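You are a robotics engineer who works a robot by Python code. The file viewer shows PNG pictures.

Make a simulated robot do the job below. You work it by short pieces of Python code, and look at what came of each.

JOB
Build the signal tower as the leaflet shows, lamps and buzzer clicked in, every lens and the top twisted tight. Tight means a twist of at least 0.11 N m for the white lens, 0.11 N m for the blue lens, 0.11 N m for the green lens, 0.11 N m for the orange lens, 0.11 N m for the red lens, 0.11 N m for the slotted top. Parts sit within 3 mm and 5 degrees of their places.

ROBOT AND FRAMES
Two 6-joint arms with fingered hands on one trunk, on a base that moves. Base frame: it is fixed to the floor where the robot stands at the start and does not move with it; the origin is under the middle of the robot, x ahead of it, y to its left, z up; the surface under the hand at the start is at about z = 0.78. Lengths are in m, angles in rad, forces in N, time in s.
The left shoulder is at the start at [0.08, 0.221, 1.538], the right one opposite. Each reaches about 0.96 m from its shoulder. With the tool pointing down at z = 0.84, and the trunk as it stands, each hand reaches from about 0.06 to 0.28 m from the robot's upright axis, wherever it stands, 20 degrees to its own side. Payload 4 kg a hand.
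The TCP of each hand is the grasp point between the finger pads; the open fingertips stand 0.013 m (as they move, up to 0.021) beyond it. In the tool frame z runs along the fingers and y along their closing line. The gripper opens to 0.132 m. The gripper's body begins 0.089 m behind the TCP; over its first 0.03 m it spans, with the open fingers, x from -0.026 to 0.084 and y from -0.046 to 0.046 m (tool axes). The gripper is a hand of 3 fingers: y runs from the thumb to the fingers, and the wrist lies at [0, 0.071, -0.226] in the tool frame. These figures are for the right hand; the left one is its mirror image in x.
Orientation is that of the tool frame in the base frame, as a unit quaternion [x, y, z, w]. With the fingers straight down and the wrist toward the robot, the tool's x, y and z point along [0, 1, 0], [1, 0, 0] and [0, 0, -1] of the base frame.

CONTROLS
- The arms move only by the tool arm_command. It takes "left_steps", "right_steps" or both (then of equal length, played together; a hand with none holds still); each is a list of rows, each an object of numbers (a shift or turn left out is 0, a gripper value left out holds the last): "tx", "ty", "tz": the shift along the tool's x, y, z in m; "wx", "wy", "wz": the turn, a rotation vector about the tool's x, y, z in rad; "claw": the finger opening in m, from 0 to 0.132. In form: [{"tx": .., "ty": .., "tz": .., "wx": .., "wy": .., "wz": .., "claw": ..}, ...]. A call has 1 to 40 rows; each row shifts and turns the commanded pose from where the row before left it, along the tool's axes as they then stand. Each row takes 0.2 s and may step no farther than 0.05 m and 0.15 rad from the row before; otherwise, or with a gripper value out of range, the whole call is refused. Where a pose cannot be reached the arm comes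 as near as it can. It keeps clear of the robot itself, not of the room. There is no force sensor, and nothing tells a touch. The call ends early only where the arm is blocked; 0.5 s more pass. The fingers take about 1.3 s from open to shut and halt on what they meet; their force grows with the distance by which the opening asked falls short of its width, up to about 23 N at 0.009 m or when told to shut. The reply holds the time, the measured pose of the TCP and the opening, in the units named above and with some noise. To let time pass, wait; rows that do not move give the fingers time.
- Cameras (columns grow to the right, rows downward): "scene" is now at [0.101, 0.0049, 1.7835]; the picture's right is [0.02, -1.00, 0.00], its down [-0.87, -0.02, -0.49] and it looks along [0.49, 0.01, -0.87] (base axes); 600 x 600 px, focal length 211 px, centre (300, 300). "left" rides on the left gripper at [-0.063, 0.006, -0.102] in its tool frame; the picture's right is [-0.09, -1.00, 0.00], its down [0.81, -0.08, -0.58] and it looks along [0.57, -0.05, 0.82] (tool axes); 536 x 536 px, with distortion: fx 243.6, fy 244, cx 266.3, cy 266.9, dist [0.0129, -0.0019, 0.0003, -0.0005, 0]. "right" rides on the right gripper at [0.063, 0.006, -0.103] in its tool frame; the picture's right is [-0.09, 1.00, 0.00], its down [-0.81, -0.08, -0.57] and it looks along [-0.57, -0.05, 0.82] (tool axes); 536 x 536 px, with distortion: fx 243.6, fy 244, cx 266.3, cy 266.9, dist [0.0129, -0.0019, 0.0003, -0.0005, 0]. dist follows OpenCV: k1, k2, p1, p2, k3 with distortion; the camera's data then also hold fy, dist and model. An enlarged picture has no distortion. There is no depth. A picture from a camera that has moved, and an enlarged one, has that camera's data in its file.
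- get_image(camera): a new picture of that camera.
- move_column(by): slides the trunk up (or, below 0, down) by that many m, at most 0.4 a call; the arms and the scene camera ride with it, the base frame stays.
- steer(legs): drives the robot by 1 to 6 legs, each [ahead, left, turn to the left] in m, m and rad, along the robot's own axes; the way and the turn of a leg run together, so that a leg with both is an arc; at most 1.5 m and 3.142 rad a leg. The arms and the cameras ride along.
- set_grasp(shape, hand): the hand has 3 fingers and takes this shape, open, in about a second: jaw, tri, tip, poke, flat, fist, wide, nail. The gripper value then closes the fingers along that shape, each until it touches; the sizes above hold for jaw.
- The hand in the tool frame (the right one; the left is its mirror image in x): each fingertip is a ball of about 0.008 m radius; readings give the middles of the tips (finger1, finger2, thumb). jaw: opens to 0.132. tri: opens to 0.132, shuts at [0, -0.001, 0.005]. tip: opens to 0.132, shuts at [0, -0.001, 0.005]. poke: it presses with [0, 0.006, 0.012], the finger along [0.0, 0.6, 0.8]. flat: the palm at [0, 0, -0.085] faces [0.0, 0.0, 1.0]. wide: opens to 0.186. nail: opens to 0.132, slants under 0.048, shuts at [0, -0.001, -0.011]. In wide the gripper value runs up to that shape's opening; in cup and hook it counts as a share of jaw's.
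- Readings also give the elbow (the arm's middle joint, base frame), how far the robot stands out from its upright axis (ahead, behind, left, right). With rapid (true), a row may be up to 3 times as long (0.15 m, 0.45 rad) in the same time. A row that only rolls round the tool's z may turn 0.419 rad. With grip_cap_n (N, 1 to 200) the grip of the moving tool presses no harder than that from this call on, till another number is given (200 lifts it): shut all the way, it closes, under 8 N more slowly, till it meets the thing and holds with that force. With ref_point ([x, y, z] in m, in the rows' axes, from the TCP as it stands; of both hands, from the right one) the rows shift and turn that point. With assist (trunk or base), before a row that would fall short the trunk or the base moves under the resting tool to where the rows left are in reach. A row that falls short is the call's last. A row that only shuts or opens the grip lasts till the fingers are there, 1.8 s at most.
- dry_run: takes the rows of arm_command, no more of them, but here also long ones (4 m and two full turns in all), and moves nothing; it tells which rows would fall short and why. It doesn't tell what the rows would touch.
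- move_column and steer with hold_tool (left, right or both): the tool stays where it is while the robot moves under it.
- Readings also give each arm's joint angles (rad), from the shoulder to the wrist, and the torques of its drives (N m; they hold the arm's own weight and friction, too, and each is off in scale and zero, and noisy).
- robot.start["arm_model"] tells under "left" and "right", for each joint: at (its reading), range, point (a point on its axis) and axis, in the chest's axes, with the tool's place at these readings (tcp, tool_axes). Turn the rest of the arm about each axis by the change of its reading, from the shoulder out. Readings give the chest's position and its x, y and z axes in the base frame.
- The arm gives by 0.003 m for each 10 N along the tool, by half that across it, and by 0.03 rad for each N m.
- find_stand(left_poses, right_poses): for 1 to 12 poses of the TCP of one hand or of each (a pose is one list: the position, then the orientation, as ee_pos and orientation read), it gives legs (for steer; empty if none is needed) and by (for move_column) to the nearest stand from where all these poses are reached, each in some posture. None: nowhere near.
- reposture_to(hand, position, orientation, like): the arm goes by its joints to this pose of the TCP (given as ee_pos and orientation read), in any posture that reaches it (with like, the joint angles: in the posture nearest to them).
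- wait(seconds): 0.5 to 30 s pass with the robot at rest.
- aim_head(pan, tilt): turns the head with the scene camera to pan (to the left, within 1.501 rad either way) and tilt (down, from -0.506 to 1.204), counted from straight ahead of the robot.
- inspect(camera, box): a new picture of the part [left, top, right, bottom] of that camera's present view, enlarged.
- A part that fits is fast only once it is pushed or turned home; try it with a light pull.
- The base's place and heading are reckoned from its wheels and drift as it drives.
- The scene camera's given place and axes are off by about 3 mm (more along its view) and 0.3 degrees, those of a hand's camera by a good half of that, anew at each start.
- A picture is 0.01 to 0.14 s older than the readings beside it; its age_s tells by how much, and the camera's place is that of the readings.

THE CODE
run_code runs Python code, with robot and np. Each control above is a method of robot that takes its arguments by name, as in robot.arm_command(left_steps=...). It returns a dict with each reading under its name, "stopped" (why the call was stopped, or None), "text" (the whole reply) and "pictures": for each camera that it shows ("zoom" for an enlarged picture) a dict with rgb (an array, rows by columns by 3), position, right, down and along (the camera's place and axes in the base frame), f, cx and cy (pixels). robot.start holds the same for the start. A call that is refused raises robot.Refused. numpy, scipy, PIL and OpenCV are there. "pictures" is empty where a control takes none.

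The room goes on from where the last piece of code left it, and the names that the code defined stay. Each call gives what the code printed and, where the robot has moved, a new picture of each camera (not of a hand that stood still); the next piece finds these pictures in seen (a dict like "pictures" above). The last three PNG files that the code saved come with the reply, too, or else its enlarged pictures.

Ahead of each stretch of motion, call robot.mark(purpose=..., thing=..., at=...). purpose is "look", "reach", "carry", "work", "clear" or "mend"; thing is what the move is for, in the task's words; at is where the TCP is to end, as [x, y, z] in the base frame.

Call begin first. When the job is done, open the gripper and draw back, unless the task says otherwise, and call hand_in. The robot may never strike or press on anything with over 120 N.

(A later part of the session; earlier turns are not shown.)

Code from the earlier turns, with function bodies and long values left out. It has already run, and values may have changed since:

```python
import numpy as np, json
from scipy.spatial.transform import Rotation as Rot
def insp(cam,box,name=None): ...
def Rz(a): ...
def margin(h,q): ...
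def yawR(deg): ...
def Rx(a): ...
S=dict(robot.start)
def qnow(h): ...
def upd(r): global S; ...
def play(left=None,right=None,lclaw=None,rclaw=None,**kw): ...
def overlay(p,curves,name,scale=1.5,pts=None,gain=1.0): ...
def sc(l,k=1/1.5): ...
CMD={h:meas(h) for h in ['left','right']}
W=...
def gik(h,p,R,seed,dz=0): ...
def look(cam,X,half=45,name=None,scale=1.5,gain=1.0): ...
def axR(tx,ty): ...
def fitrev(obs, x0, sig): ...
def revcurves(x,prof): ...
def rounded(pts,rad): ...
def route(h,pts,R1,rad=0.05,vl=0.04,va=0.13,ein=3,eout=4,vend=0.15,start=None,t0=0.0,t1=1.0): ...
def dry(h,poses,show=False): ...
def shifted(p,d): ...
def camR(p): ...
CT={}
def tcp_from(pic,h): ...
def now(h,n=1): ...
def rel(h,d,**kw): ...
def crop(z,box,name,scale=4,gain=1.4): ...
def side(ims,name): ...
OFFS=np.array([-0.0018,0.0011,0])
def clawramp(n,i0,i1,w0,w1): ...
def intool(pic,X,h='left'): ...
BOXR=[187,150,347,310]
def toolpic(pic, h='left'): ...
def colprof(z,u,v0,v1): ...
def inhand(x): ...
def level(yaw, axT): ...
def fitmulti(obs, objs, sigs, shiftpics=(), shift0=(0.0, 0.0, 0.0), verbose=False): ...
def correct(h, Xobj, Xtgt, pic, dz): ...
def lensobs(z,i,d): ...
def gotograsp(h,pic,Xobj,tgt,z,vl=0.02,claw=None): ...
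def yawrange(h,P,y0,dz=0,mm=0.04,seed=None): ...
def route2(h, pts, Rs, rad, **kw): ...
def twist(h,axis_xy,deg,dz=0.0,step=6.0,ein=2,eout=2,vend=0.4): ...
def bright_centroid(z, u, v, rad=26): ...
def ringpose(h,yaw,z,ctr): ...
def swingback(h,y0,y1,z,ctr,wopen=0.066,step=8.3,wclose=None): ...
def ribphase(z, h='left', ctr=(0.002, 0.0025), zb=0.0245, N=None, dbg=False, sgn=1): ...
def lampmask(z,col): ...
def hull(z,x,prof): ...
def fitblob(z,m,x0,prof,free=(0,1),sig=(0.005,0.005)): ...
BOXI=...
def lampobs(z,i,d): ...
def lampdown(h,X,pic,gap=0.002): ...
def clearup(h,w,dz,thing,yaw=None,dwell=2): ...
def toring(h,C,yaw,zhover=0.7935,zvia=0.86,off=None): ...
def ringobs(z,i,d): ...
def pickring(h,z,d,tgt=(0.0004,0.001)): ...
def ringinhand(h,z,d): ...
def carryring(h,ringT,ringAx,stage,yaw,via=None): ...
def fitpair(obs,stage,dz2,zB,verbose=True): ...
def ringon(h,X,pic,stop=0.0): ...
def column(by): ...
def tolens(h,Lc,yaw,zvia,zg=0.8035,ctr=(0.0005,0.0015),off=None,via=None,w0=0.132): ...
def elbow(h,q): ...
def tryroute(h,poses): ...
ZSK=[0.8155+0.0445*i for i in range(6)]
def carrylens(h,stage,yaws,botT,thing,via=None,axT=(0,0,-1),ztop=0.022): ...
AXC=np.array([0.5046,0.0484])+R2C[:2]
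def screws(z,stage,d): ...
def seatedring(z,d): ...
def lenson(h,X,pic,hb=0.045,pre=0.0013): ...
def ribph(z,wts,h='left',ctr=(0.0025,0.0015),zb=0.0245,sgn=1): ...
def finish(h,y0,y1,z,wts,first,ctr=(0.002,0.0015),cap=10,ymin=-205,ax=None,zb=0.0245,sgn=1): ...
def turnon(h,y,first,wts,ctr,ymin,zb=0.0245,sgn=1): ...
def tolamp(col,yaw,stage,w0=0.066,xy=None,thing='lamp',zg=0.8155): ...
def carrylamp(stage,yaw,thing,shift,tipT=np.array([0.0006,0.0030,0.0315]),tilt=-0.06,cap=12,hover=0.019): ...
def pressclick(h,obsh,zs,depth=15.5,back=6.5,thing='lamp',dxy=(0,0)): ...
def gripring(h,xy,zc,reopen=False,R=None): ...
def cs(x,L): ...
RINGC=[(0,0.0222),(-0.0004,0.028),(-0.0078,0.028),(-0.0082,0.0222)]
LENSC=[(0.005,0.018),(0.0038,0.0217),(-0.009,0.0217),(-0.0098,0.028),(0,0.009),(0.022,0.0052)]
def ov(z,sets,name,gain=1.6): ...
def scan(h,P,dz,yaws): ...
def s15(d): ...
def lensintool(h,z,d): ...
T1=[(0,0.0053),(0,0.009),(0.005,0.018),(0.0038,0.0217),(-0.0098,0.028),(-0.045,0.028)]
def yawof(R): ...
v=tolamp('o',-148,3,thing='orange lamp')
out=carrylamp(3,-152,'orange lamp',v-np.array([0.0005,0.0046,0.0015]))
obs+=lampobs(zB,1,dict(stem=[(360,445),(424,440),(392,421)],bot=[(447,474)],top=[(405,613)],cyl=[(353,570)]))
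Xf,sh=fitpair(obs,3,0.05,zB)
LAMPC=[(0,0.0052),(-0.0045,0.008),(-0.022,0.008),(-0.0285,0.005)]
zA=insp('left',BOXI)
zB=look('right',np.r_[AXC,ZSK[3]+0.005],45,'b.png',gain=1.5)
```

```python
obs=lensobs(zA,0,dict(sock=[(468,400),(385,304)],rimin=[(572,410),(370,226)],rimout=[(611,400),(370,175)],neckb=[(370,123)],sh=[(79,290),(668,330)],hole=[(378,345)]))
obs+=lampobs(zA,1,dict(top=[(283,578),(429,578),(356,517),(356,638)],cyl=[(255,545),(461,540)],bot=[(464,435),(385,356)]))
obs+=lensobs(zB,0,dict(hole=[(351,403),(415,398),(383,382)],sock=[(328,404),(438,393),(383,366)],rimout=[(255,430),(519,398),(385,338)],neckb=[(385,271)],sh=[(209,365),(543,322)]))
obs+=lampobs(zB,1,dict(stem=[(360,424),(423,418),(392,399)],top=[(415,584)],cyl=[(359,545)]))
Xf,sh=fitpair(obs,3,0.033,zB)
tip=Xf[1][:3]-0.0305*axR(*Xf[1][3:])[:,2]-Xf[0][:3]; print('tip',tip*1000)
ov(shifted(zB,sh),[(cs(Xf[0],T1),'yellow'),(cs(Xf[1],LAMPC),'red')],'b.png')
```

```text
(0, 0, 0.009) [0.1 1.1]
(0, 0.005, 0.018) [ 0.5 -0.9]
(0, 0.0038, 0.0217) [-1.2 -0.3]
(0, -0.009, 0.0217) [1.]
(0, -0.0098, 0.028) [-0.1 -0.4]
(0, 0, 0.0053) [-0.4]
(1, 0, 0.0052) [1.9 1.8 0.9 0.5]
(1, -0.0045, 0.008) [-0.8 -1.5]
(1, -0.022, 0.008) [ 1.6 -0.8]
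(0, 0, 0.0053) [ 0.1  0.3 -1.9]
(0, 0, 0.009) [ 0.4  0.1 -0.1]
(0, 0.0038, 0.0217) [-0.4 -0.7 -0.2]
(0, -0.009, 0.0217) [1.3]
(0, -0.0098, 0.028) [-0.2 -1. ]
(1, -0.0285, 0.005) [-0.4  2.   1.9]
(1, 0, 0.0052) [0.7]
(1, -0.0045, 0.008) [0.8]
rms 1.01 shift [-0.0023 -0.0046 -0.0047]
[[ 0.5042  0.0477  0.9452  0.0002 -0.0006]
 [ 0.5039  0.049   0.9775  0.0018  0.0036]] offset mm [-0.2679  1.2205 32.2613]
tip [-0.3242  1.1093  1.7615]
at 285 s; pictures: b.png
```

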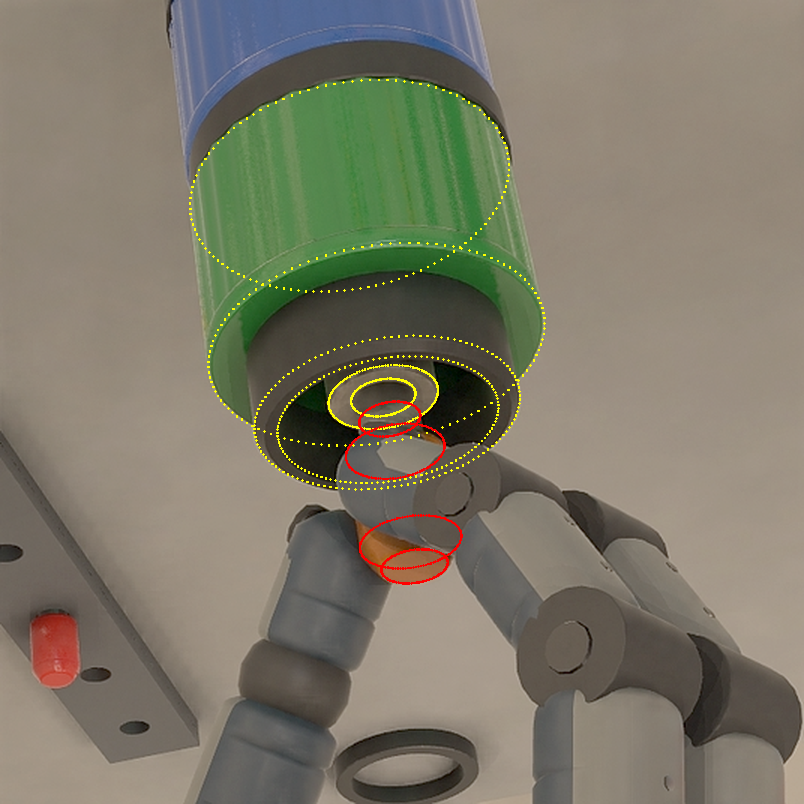

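```python
pressclick('left','right',ZSK[3],thing='orange lamp',dxy=(0.3,-0.9))
```

```text
left at [0.5088 0.0506 0.9675] err mm [ 2.  -1.6  3.4] rot err [-0.0033 -0.0047 -0.0012] w 0.0079 t 287.5
press [-0.13, 0.84, 0.55, 4.06, 0.56, 0.51, 0.23] [[-0.012, 0.0108, 0.0045], [0.0119, 0.0096, 0.0036], [-0.0006, -0.0105, 0.0035]]
left at [0.509  0.0508 0.968 ] err mm [ 2.2 -1.4 -2.6] rot err [-0.0013 -0.0013 -0.0023] w 0.0074 t 288.6
pull [0.73, 2.68, 1.8, 8.57, -0.28, 0.57, 0.09]
at 289 s; pictures: scene, left, b.png, a.png
```

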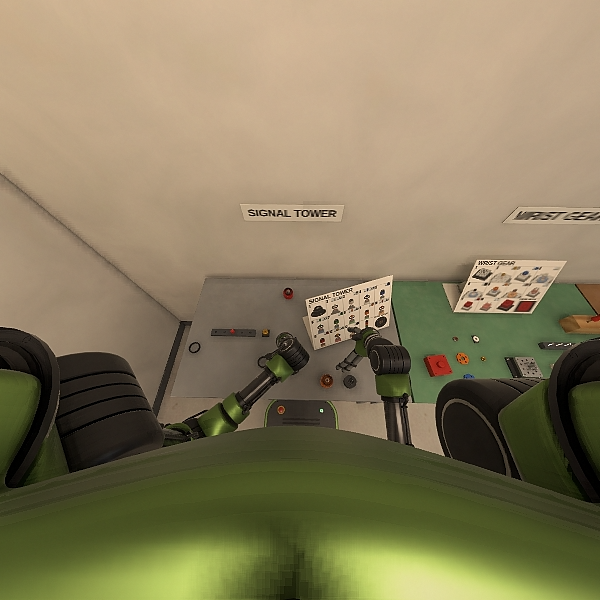

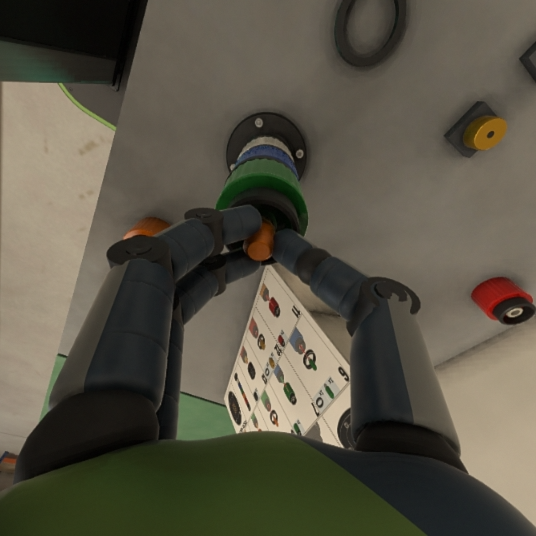

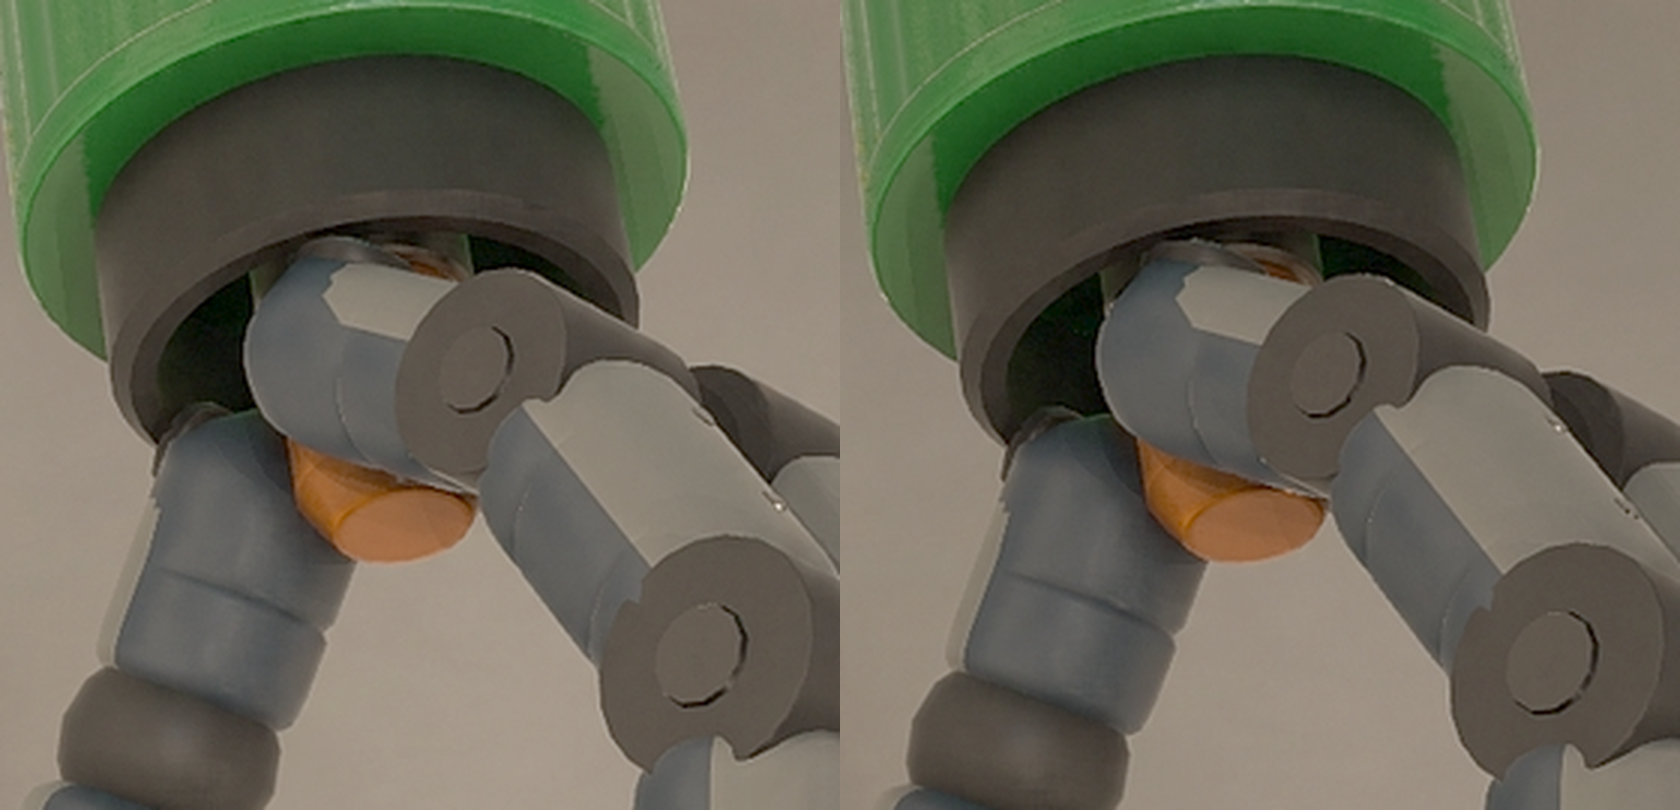

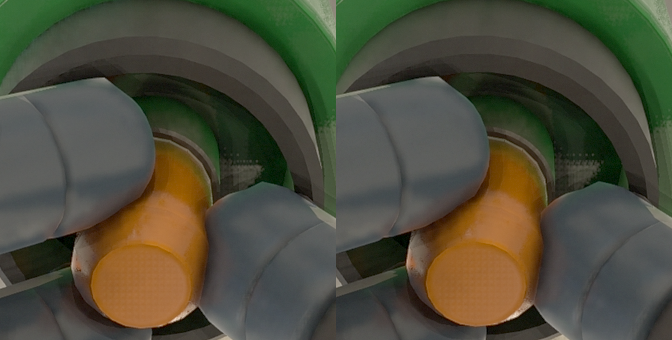

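```python
clearup('left',0.028,0.035,'orange lamp',yaw=-150)
zS=look('right',np.r_[AXC,ZSK[3]+0.005],40,'b.png',gain=1.5)
upd(robot.set_grasp(shape='nail',hand='left'))
CB=W['rB']+OFFS; print(CB)
zA=toring('left',CB,-112,zhover=0.7965,zvia=0.90)
if zA: overlay(zA,[],'a.png',gain=1.6)
```

```text
left at [0.5084 0.0508 1.0043] err mm [ 1.6 -1.4 -1.3] rot err [-0.0055 -0.0015 -0.0028] w 0.0283 t 291.2
[0.5825 0.5407 0.7837]
chk left: n=19 margin 0.479 err 0.0000 maxdq 0.16 elbow z 1.208 qend [ 0.73  0.23  0.81 -0.63 -0.5  -2.2 ]
left at [0.5827 0.5412 0.7931] err mm [ 2.  -2.5 -3.4] rot err [-0.0007  0.0033 -0.0046] w 0.0521 t 297.0
[[-0.0122, 0.034, -0.0078], [0.0121, 0.0349, -0.0074], [0.0, -0.0347, -0.0089]]
at 297 s; pictures: scene, left, b.png, a.png
```

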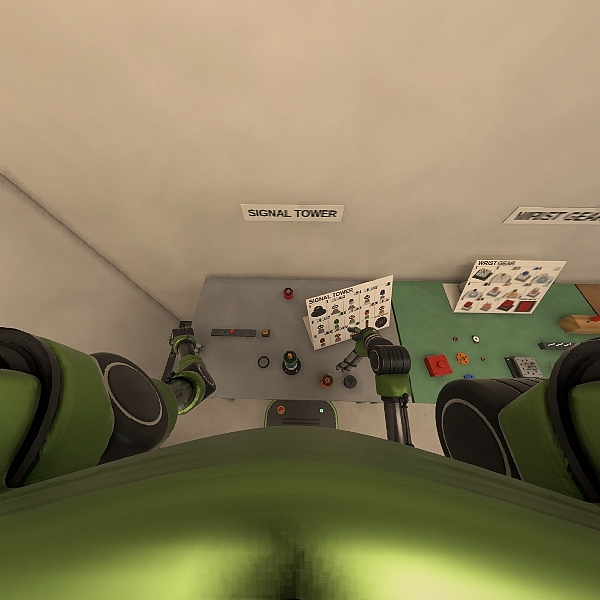

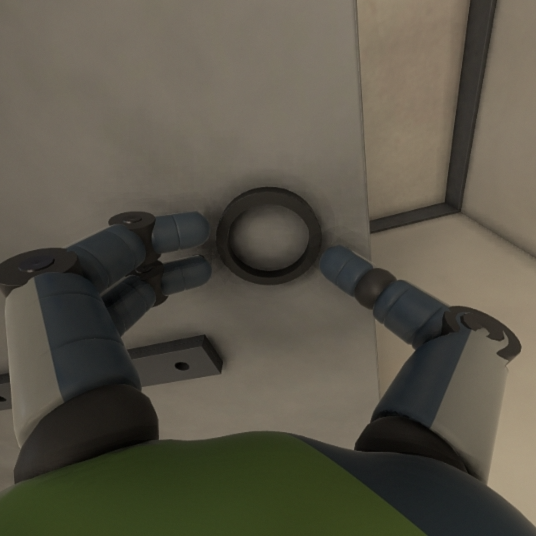

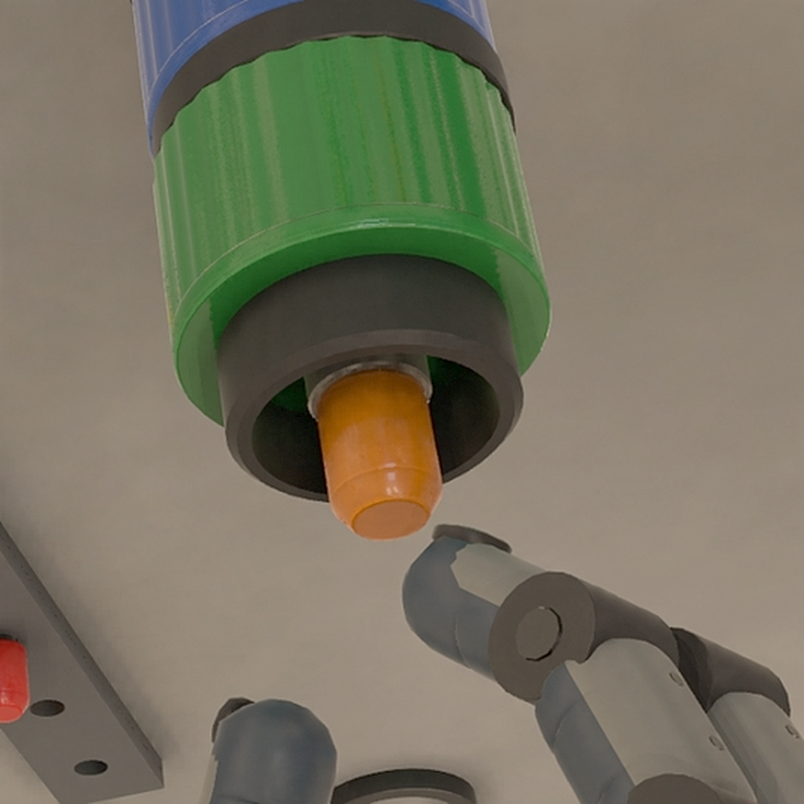

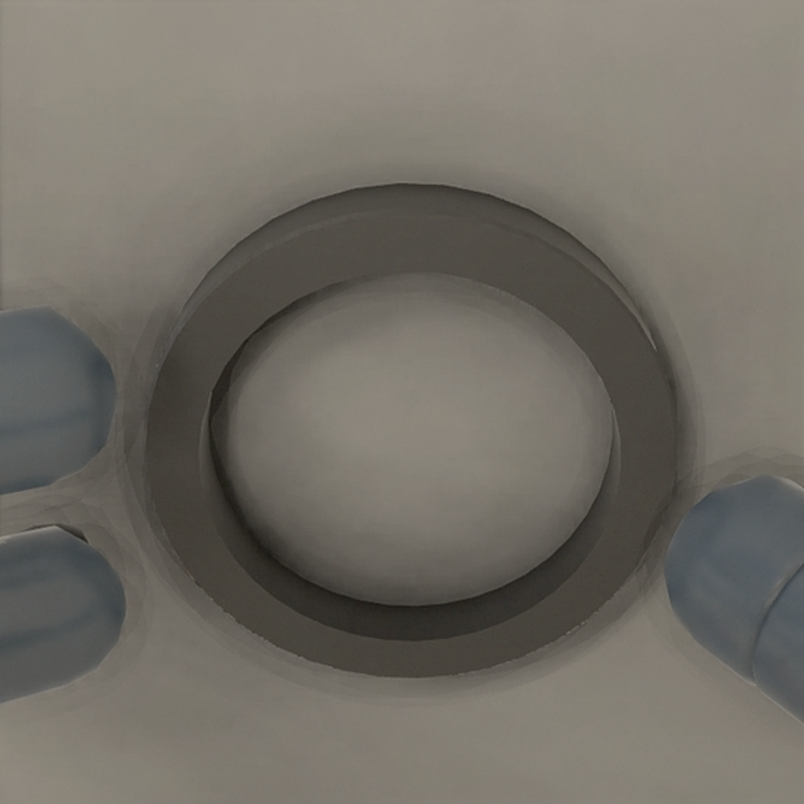

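```python
xy,zc=pickring('left',zA,dict(it=[(200,455),(621,455),(412,272),(412,641)],ot=[(145,450),(677,450),(412,677)],ob=[(410,183)]))
def gripring(h,xy,zc,reopen=False,R=None):
    p0,R0=CMD[h]; R=R0 if R is None else R
    pre=[p0[2]]*2 if reopen else []
    zs=pre+[p0[2]-0.001,zc+0.007,zc+0.003,zc+0.0005,zc-0.001,zc-0.002,zc-0.0027,zc-0.003]+[zc-0.003]*4
    zs+=[zc-0.003+0.0007*k for k in range(1,10)]+[zc+0.0045,zc+0.007,zc+0.011,zc+0.014]
    cl=([0.052,None] if reopen else [])+[None]*6+[0.036]
    play(**{h:[(np.r_[xy,z],R) for z in zs],h[0]+'claw':cl},grip_cap_n=6); print(S[h+'_fingertips'],S[h+'_joint torques'])
    z1=insp(h,BOXR if h=='left' else BOXRR); overlay(z1,[],'a.png',gain=1.6); return z1
if 0.779<zc<0.787: zA=gripring('left',xy,zc,R=yawR(-112)@Rx(-0.025))
```

```text
rms 0.51 shift [0. 0. 0.]
[ 0.5843  0.5413  0.784   0.     -0.    ] in tool [ 0.0016 -0.0009  0.0108]
shift [  1.6904   1.1049 -13.8265] contact z 0.7826735436954646
left at [0.5845 0.5429 0.7946] err mm [ 2.1 -1.9 -2.1] rot err [-0.002  -0.0025 -0.0045] w 0.0423 t 302.8
[[-0.0125, 0.0298, -0.0111], [0.0122, 0.0291, -0.0121], [0.0006, -0.0293, -0.013]] [0.6, 9.79, 1.78, 7.6, -0.18, 0.42, -0.03]
at 303 s; pictures: scene, left, a.png
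```

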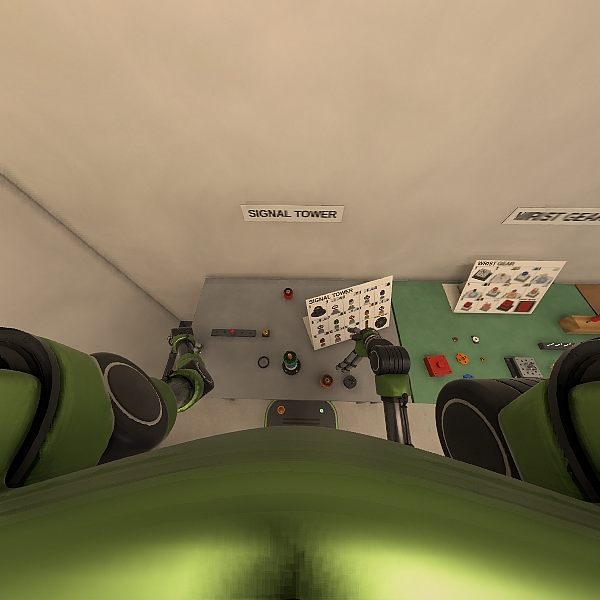

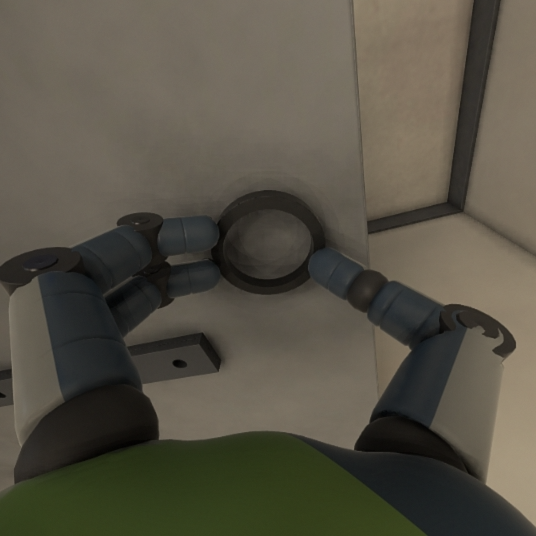

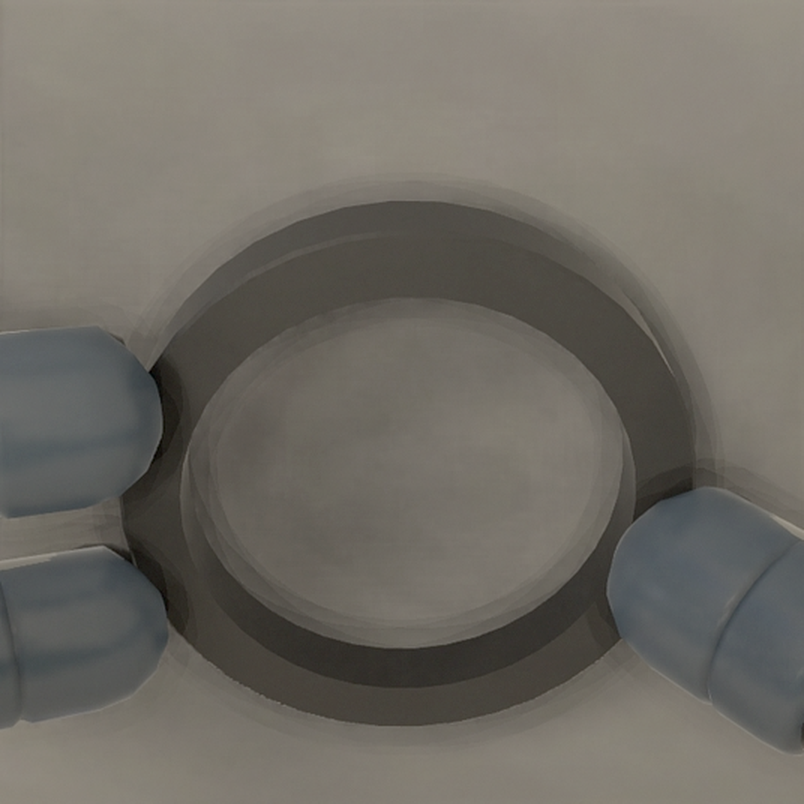

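```python
print(S['chest position'],S['right_ee_pos'],CMD['right'][0])
ringT,ringAx=ringinhand('left',zA,dict(it=[(180,498),(635,495),(412,297),(400,687)],ot=[(121,510),(693,470),(400,726),(410,233)],ob=[(410,200)],ib=[(402,648),(623,465),(188,462)]))
print(ringT,ringAx)
robot.mark(purpose='carry',thing='ring',at=[0.504,0.05,float(ZSK[3])])
ZSK[3]=0.9478
out=carryring('left',ringT,ringAx,3,-158)
if out: zA,zB=out
```

```text
[0.1818, 0.0005, 1.5852] [0.5019, -0.1582, 1.088] [ 0.5028 -0.1566  1.0909]
rms 1.54 shift [0. 0. 0.]
[-0.0001  0.0005 -0.0001 -0.0053  0.035 ]
[-0.0001 -0.0005  0.0001] [-0.0053 -0.035  -0.9994]
chk left: n=26 margin 0.372 err 0.0001 maxdq 0.16 elbow z 1.209 qend [-0.86 -0.31  1.91 -0.7  -1.38 -1.84]
left at [0.504  0.0473 0.9634] err mm [ 1.7 -2.8 -2. ] rot err [-0.0054 -0.0045 -0.0026] w 0.0419 t 309.1
[[-0.0126, 0.0295, -0.0116], [0.0122, 0.0291, -0.0121], [0.0006, -0.0293, -0.013]]
at 309 s; pictures: scene, left, a.png, b.png
```

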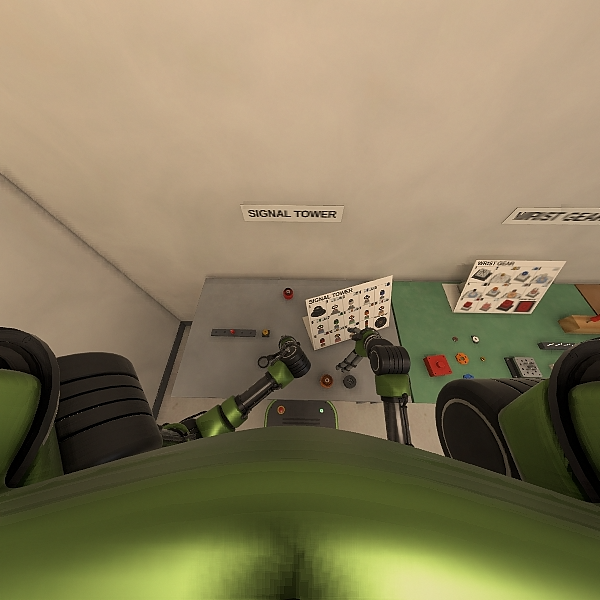

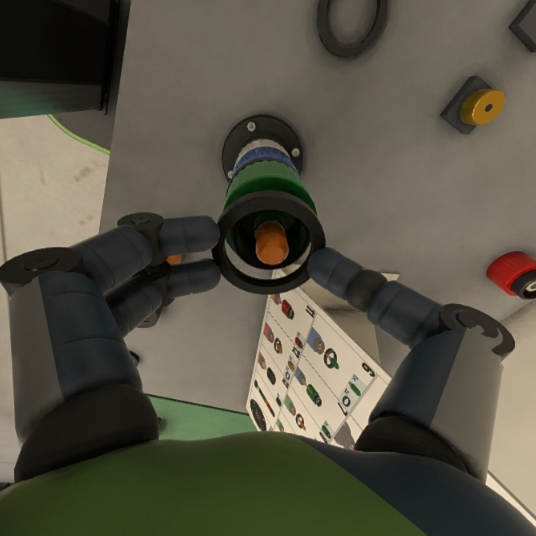

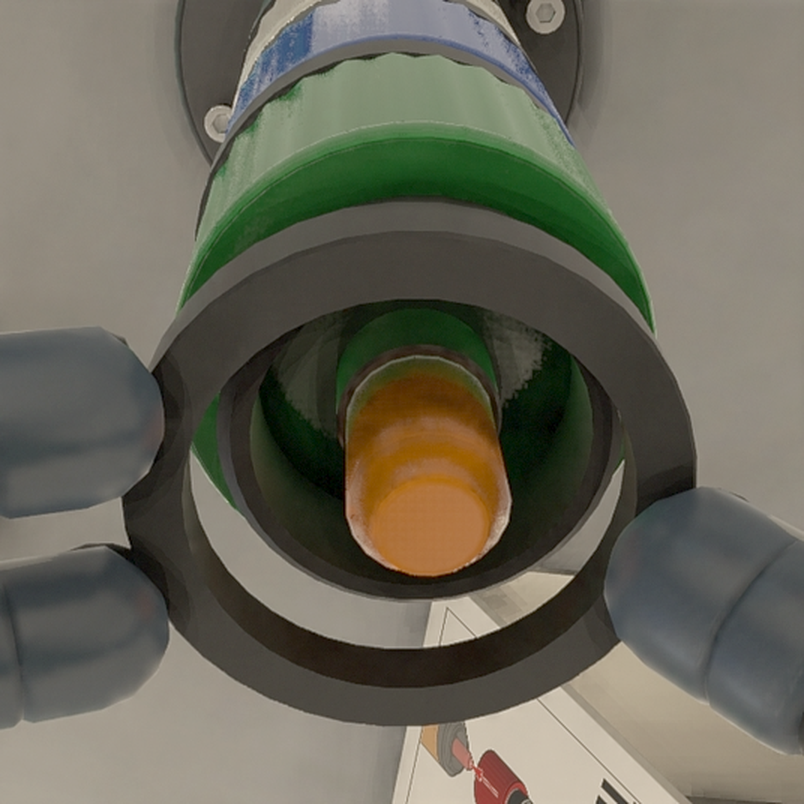

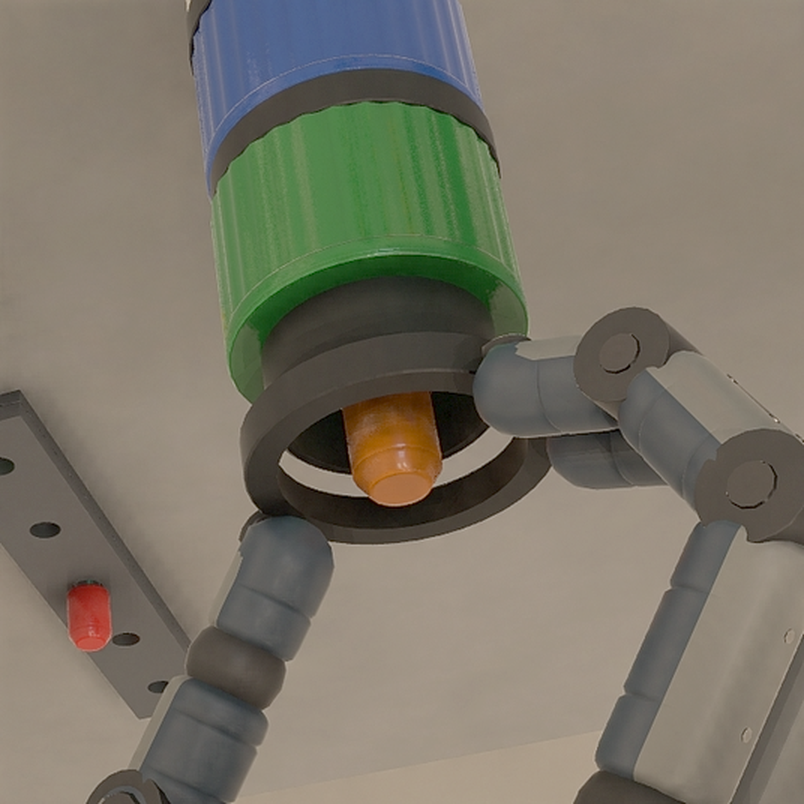

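```python
obs=lensobs(zA,0,dict(rimout=[(218,425),(420,600),(620,430)],rimin=[(250,415),(591,420)],sock=[(337,410),(500,410),(418,345)],sh=[(420,137)]))+[(zA,0,0.022,0,sc([(429,526)]))]
obs+=ringobs(zA,1,dict(it=[(182,498),(637,495),(415,299),(402,688)],ot=[(123,510),(696,470),(400,726),(412,231)],ob=[(415,201)],ib=[(404,649),(624,465),(190,462)]))
obs+=lensobs(zB,0,dict(sh=[(227,360),(528,325),(385,254)],neckb=[(385,277),(261,358),(494,330)]))+[(zB,0,0.022,0,sc([(401,489)]))]
obs+=ringobs(zB,1,dict(it=[(277,470),(400,392),(390,529)],ot=[(245,478),(400,371),(390,543),(551,455)],ob=[(420,332),(240,440)],ib=[(350,496)]))
Xf,sh=fitpair(obs,3,0.017,zB)
ov(zA,[(cs(Xf[0],LENSC),'yellow'),(cs(Xf[1],RINGC),'red')],'a.png'); ov(shifted(zB,sh),[(cs(Xf[0],LENSC),'yellow'),(cs(Xf[1],RINGC),'red')],'b.png')
```

```text
(0, 0.0038, 0.0217) [-1.5 -0.5 -1. ]
(0, 0.005, 0.018) [1.1 1.2]
(0, 0, 0.009) [-0.3  0.2 -0.7]
(0, -0.0098, 0.028) [-2.9]
(0, 0.022, 0) [0.1 1.4]
(1, 0, 0.0222) [-0.1  0.4 -1.  -1. ]
(1, -0.0004, 0.028) [ 0.7  0.1 -1.1 -0.2]
(1, -0.0078, 0.028) [2.]
(1, -0.0082, 0.0222) [3.5 0.8 2. ]
(0, -0.0098, 0.028) [-0.   0.6 -1.1]
(0, -0.009, 0.0217) [ 0.8 -0.1  0.5]
(0, 0.022, 0) [-0.8 -0.1]
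(1, 0, 0.0222) [ 0.7  0.1 -0.4]
(1, -0.0004, 0.028) [-0.  -0.6 -0.5 -1.5]
(1, -0.0078, 0.028) [ 0.5 -0. ]
(1, -0.0082, 0.0222) [1.3]
rms 1.11 shift [-0.0007 -0.0053 -0.0011]
[[ 0.5052  0.0487  0.9464 -0.0006  0.0015]
 [ 0.5041  0.0471  0.9643 -0.0323 -0.0005]] offset mm [-1.1061 -1.6022 17.8729]
at 309 s; pictures: a.png, b.png
```

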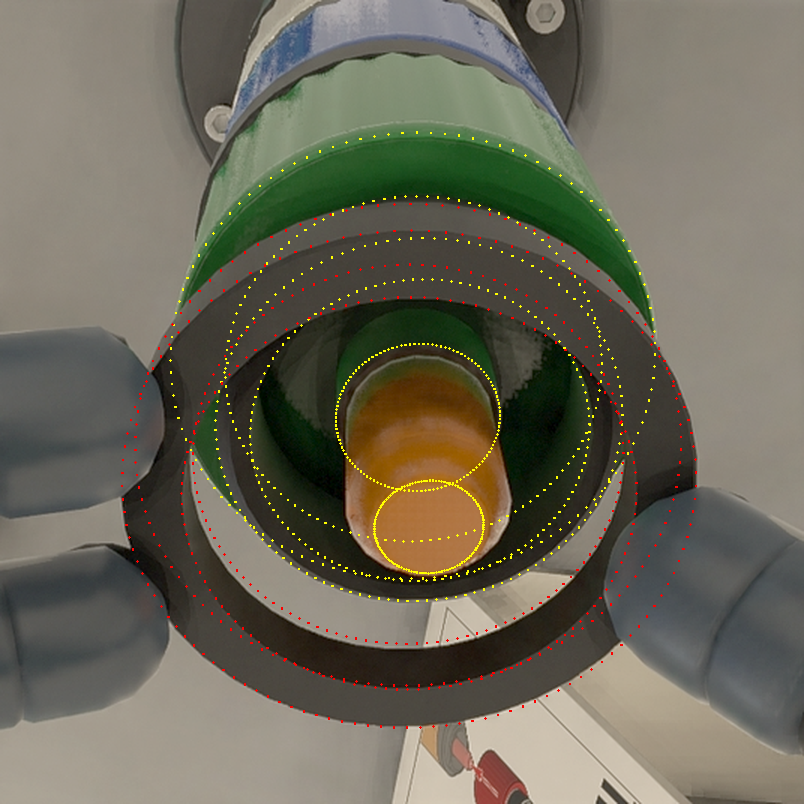

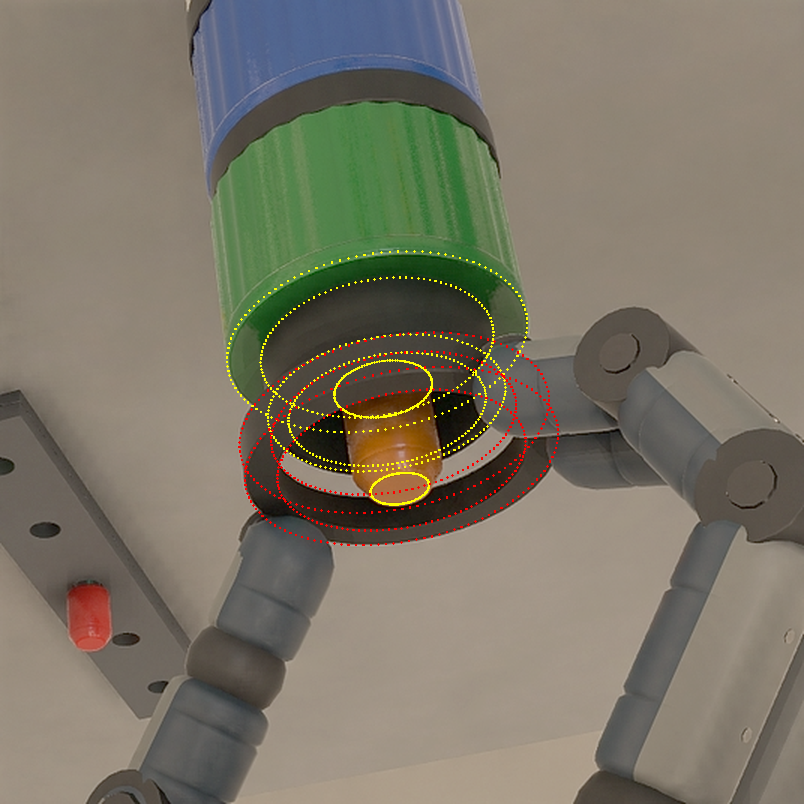

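```python
ringon('left',Xf,zA)
zA2=insp('left',BOXR); overlay(zA2,[],'a.png',gain=1.6); zB2=look('right',np.r_[AXC,ZSK[3]],50,'b.png',gain=1.6)
```

```text
move [ 1.1205  1.6024 -1.4798]
left at [0.5044 0.0497 0.9463] err mm [ 1.  -2.  -0.5] rot err [-0.007  -0.0041 -0.0039] w 0.0422 t 311.5
[[-0.0119, 0.0295, -0.0115], [0.0119, 0.0303, -0.0109], [-0.0004, -0.028, -0.013]] [1.34, 2.8, 1.73, 7.53, -0.66, 0.35, -0.06]
at 312 s; pictures: scene, left, a.png, b.png
```

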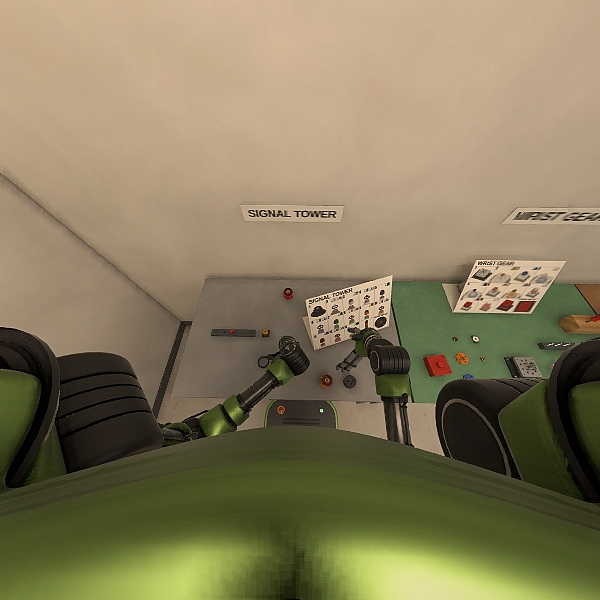

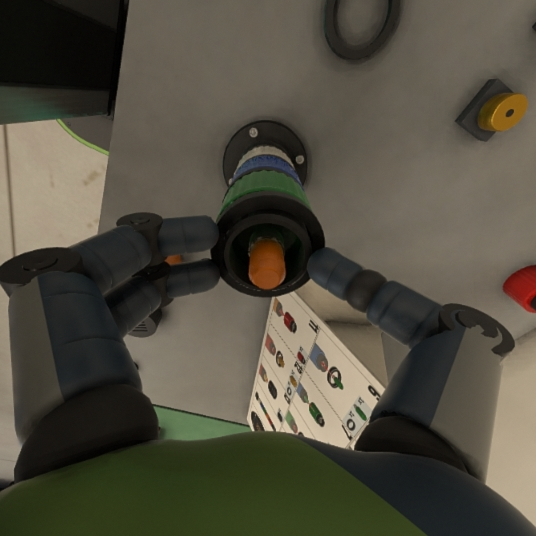

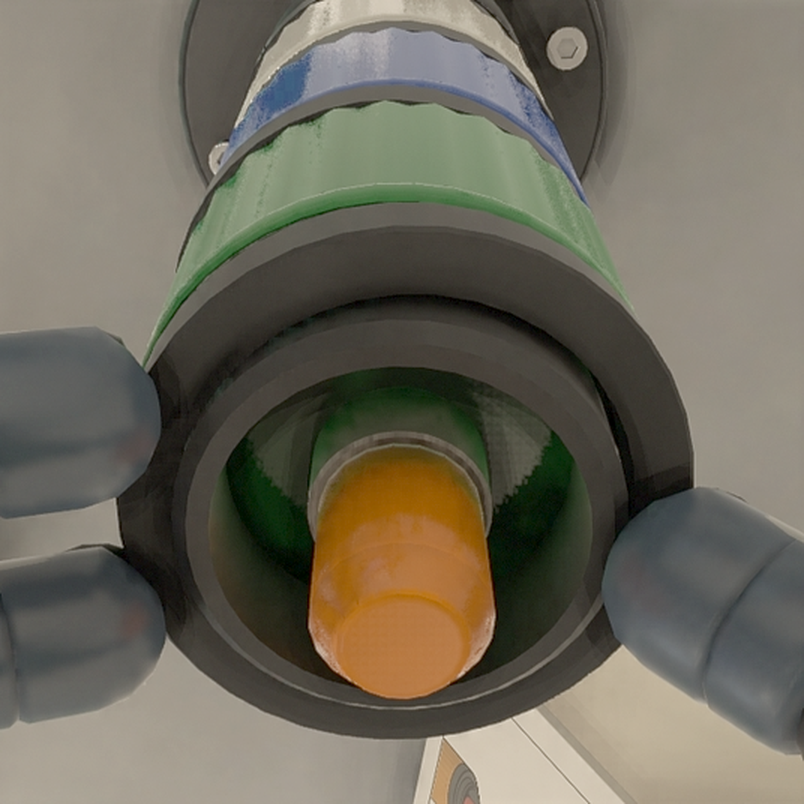

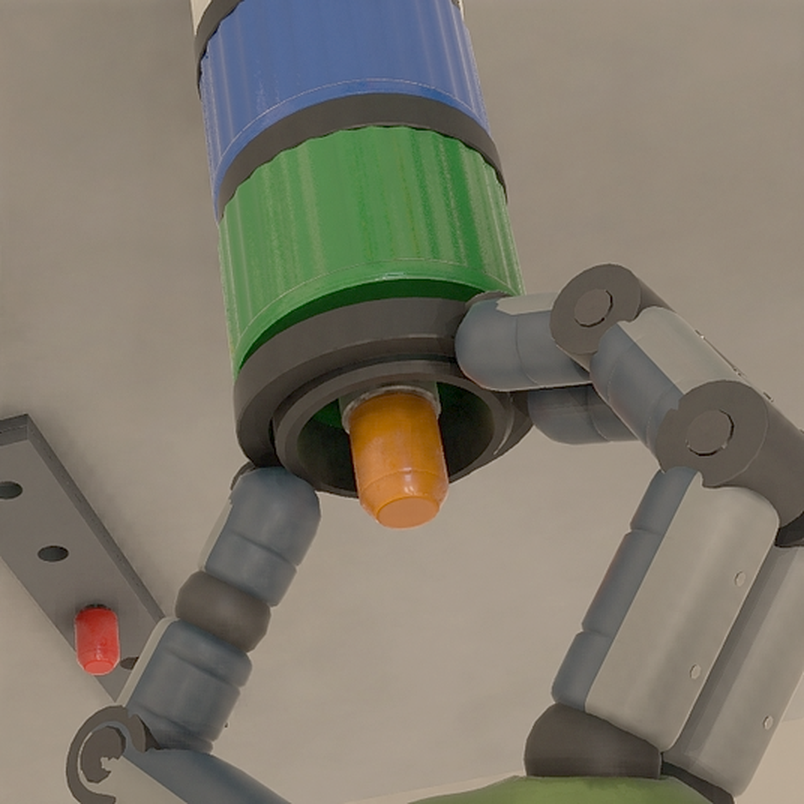

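```python
clearup('left',0.056,0.055,'ring',yaw=-155,dwell=3)
zS=look('right',np.r_[AXC,ZSK[3]],40,'b.png',gain=1.6)
print(CT.keys(),qnow('right'),CMD['right'])
Mw=np.diag([1,-1,1.]); Mx=np.diag([-1,1,1.])
RLp=Mw@CMD['right'][1]@Mx
for P in ([0.503,0.258,1.08],[0.55,0.26,1.08],[0.56,0.25,1.06]):
    for dy in (0,10,20):
        R=Rz(np.radians(dy))@RLp; q,e=gik('left',np.array(P),R,qnow('left')); print(P,dy,round(e,4),round(margin('left',q),2),round(elbow('left',q)[1],3))
for s in (3,5):
  for dz in (0,):
    print('right tower',s,yawrange('right',[0.506,0.053,ZSK[s]+0.029],165,dz),yawrange('right',[0.506,0.053,ZSK[s]+0.065],165,dz))
```

```text
left at [0.5055 0.0506 1.0009] err mm [ 2.1 -1.1 -0.9] rot err [-0.0011 -0.0017 -0.006 ] w 0.0555 t 314.5
dict_keys(['left', 'right']) [-0.026 -0.641  2.426  0.08  -1.009 -2.695] (array([ 0.5028, -0.1566,  1.0909]), array([[-0.2707, -0.9563,  0.1107],
       [-0.8877,  0.2925,  0.3556],
       [-0.3724, -0.002 , -0.9281]]))
[0.503, 0.258, 1.08] 0 0.0976 0.0 0.134
[0.503, 0.258, 1.08] 10 0.0324 0.0 0.131
[0.503, 0.258, 1.08] 20 0.0 0.17 0.137
[0.55, 0.26, 1.08] 0 0.0598 0.0 0.167
[0.55, 0.26, 1.08] 10 0.0 0.02 0.165
[0.55, 0.26, 1.08] 20 0.0 0.25 0.17
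[0.56, 0.25, 1.06] 0 0.0502 0.0 0.174
[0.56, 0.25, 1.06] 10 0.0 0.07 0.174
[0.56, 0.25, 1.06] 20 0.0 0.31 0.179
right tower 3 [(117, [-1.0, 0.06, 1.59, -0.64, -1.97, -1.2]), (221, [-0.87, -0.21, 1.86, -0.12, -0.97, -2.96])] [(127, [-1.02, 0.03, 1.72, -0.7, -1.95, -1.41]), (219, [-0.88, -0.21, 1.97, -0.14, -1.08, -2.92])]
right tower 5 [(137, [-1.03, 0.02, 1.89, -0.75, -1.97, -1.65]), (219, [-0.88, -0.18, 2.1, -0.13, -1.24, -2.95])] [(145, [-1.03, 0.02, 2.0, -0.76, -1.96, -1.83]), (217, [-0.88, -0.15, 2.18, -0.16, -1.35, -2.92])]
at 314 s; pictures: scene, left, b.png
```

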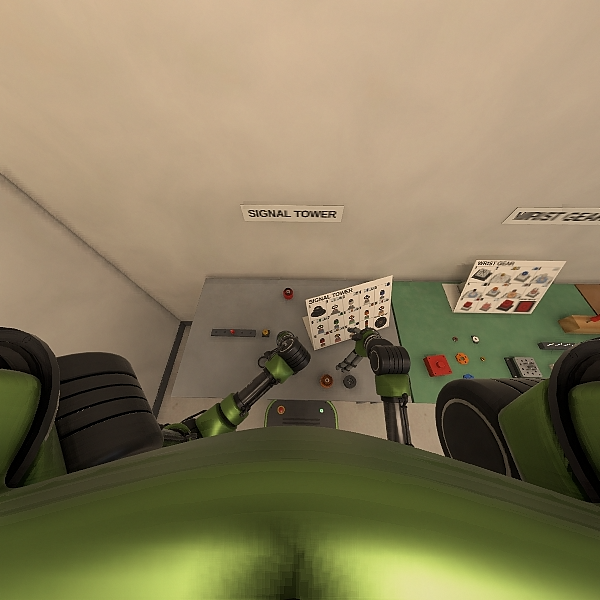

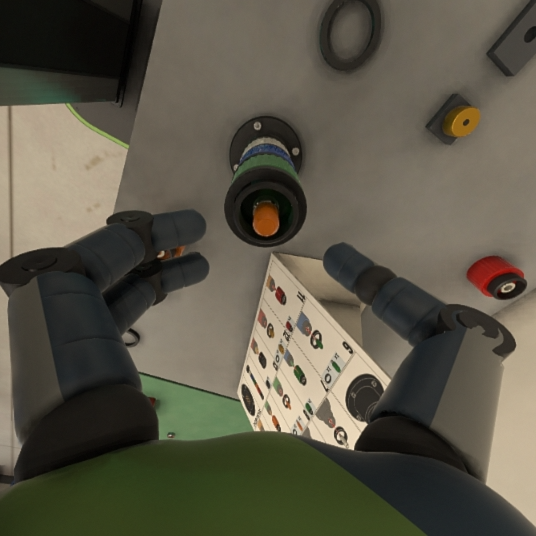

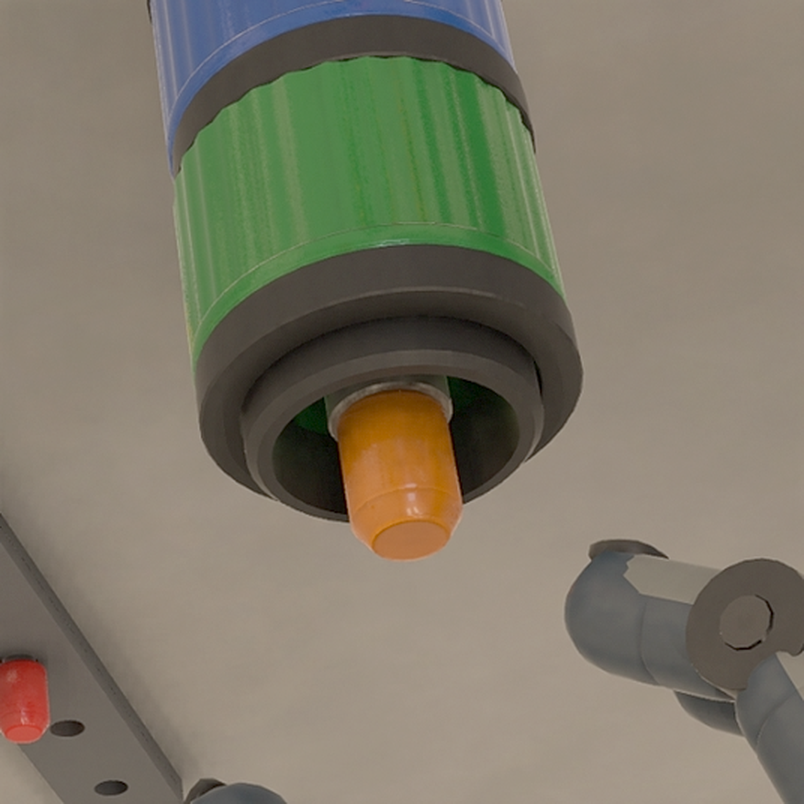

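```python
def Ry_(a): return Rot.from_rotvec([0,a,0]).as_matrix()
def camuv(h,P,R,X):
    c=P+R@CT[h][0]; Rc=R@CT[h][1]; v=Rc.T@(np.array(X)-c); return np.array([266.3+243.6*v[0]/v[2],266.9+244*v[1]/v[2]]),np.linalg.norm(v),c
print(camuv('right',*CMD['right'],[0.505,0.05,0.95]))
res_=[]; q0=qnow('left')
for x in (0.50,0.54,0.58,0.62):
  for y in (0.25,0.28):
    for z in (0.98,1.03,1.08):
      for yaw in (-135,-150,-165,-180):
        for ty in (0.2,0.38):
          for tx in (-0.4,-0.2,0,0.2):
            R=yawR(yaw)@Ry_(ty)@Rx(tx); P=np.array([x,y,z]); uv,d,c=camuv('left',P,R,[0.505,0.05,0.96])
            if not(195<uv[0]<340 and 100<uv[1]<360): continue
            q,e=gik('left',P,R,q0)
            if e<1e-3 and margin('left',q)>0.12 and elbow('left',q)[1]>0.165: res_.append((round(np.linalg.norm(q-q0),2),x,y,z,yaw,ty,tx,np.round(uv),round(d,2),round(margin('left',q),2),round(elbow('left',q)[1],3)))
res_.sort(key=lambda r:r[0]); print(len(res_))
for r_ in res_[:25]: print(r_)
```

```text
(array([313.6287, 251.6073]), np.float64(0.3676213082698798), array([ 0.4686, -0.2474,  1.163 ]))
6
(np.float64(1.61), 0.5, 0.25, 1.08, -135, 0.2, -0.4, array([209., 249.]), np.float64(0.35), 0.28, np.float64(0.187))
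(np.float64(1.7), 0.54, 0.25, 1.08, -150, 0.2, -0.4, array([215., 256.]), np.float64(0.35), 0.15, np.float64(0.207))
(np.float64(1.71), 0.5, 0.25, 1.03, -150, 0.2, -0.2, array([197., 304.]), np.float64(0.32), 0.13, np.float64(0.178))
(np.float64(1.71), 0.5, 0.25, 1.08, -150, 0.2, -0.2, array([212., 275.]), np.float64(0.35), 0.14, np.float64(0.181))
(np.float64(1.76), 0.5, 0.28, 1.08, -135, 0.2, -0.4, array([199., 256.]), np.float64(0.37), 0.23, np.float64(0.183))
(np.float64(1.86), 0.58, 0.25, 1.08, -150, 0.38, -0.4, array([197., 216.]), np.float64(0.36), 0.12, np.float64(0.215))
at 314 s; pictures: none, as the robot has not moved
```

```python
BOXTR=[171,135,361,325]; BOXRR=[208,165,328,285]
AXR=np.array([0.5066,0.0535])
def ringpose(h,yaw,z,ctr):
    R=yawR(yaw); return (np.r_[AXC if h=='left' else AXR,z]-R@np.array([ctr[0],ctr[1],0]),R)
PLpark=np.array([0.51,0.255,1.07]); RLpark=yawR(-140)@Ry_(0.2)@Rx(-0.4)
posesL=route('left',[PLpark],RLpark,eout=4,vend=0.3); print(tryroute('left',posesL),camuv('left',PLpark,RLpark,[0.505,0.05,0.96]))
# orange lens as the right camera sees it from where it stands
zO=look('right',np.r_[W['orange'][:2],0.81],45,'a.png',gain=1.4)
Lo=W['orange']+OFFS; print(Lo)
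for yaw in (120,140,155,170,185):
    Rg=yawR(yaw); Pg=np.r_[Lo[:2]+[0.002,0.004],0.808]
    poses=route('right',[np.r_[Pg[:2],0.93],Pg],Rg,rad=0.035,eout=5,vend=0.15); print(yaw,tryroute('right',poses))
```

```text
(9, 0.25, np.float64(0.191), 'every row is in reach') (array([207.4766, 258.7866]), np.float64(0.34744792964860877), array([0.4842, 0.3389, 1.1518]))
[ 0.4328 -0.1173  0.825 ]
120 (13, 0.16, np.float64(0.245), 'every row is in reach')
140 (12, 0.16, np.float64(0.246), 'every row is in reach')
155 (12, 0.16, np.float64(0.244), 'every row is in reach')
170 (12, 0.16, np.float64(0.243), 'every row is in reach')
185 (12, 0.16, np.float64(0.241), 'every row is in reach')
at 314 s; pictures: scene, a.png
```

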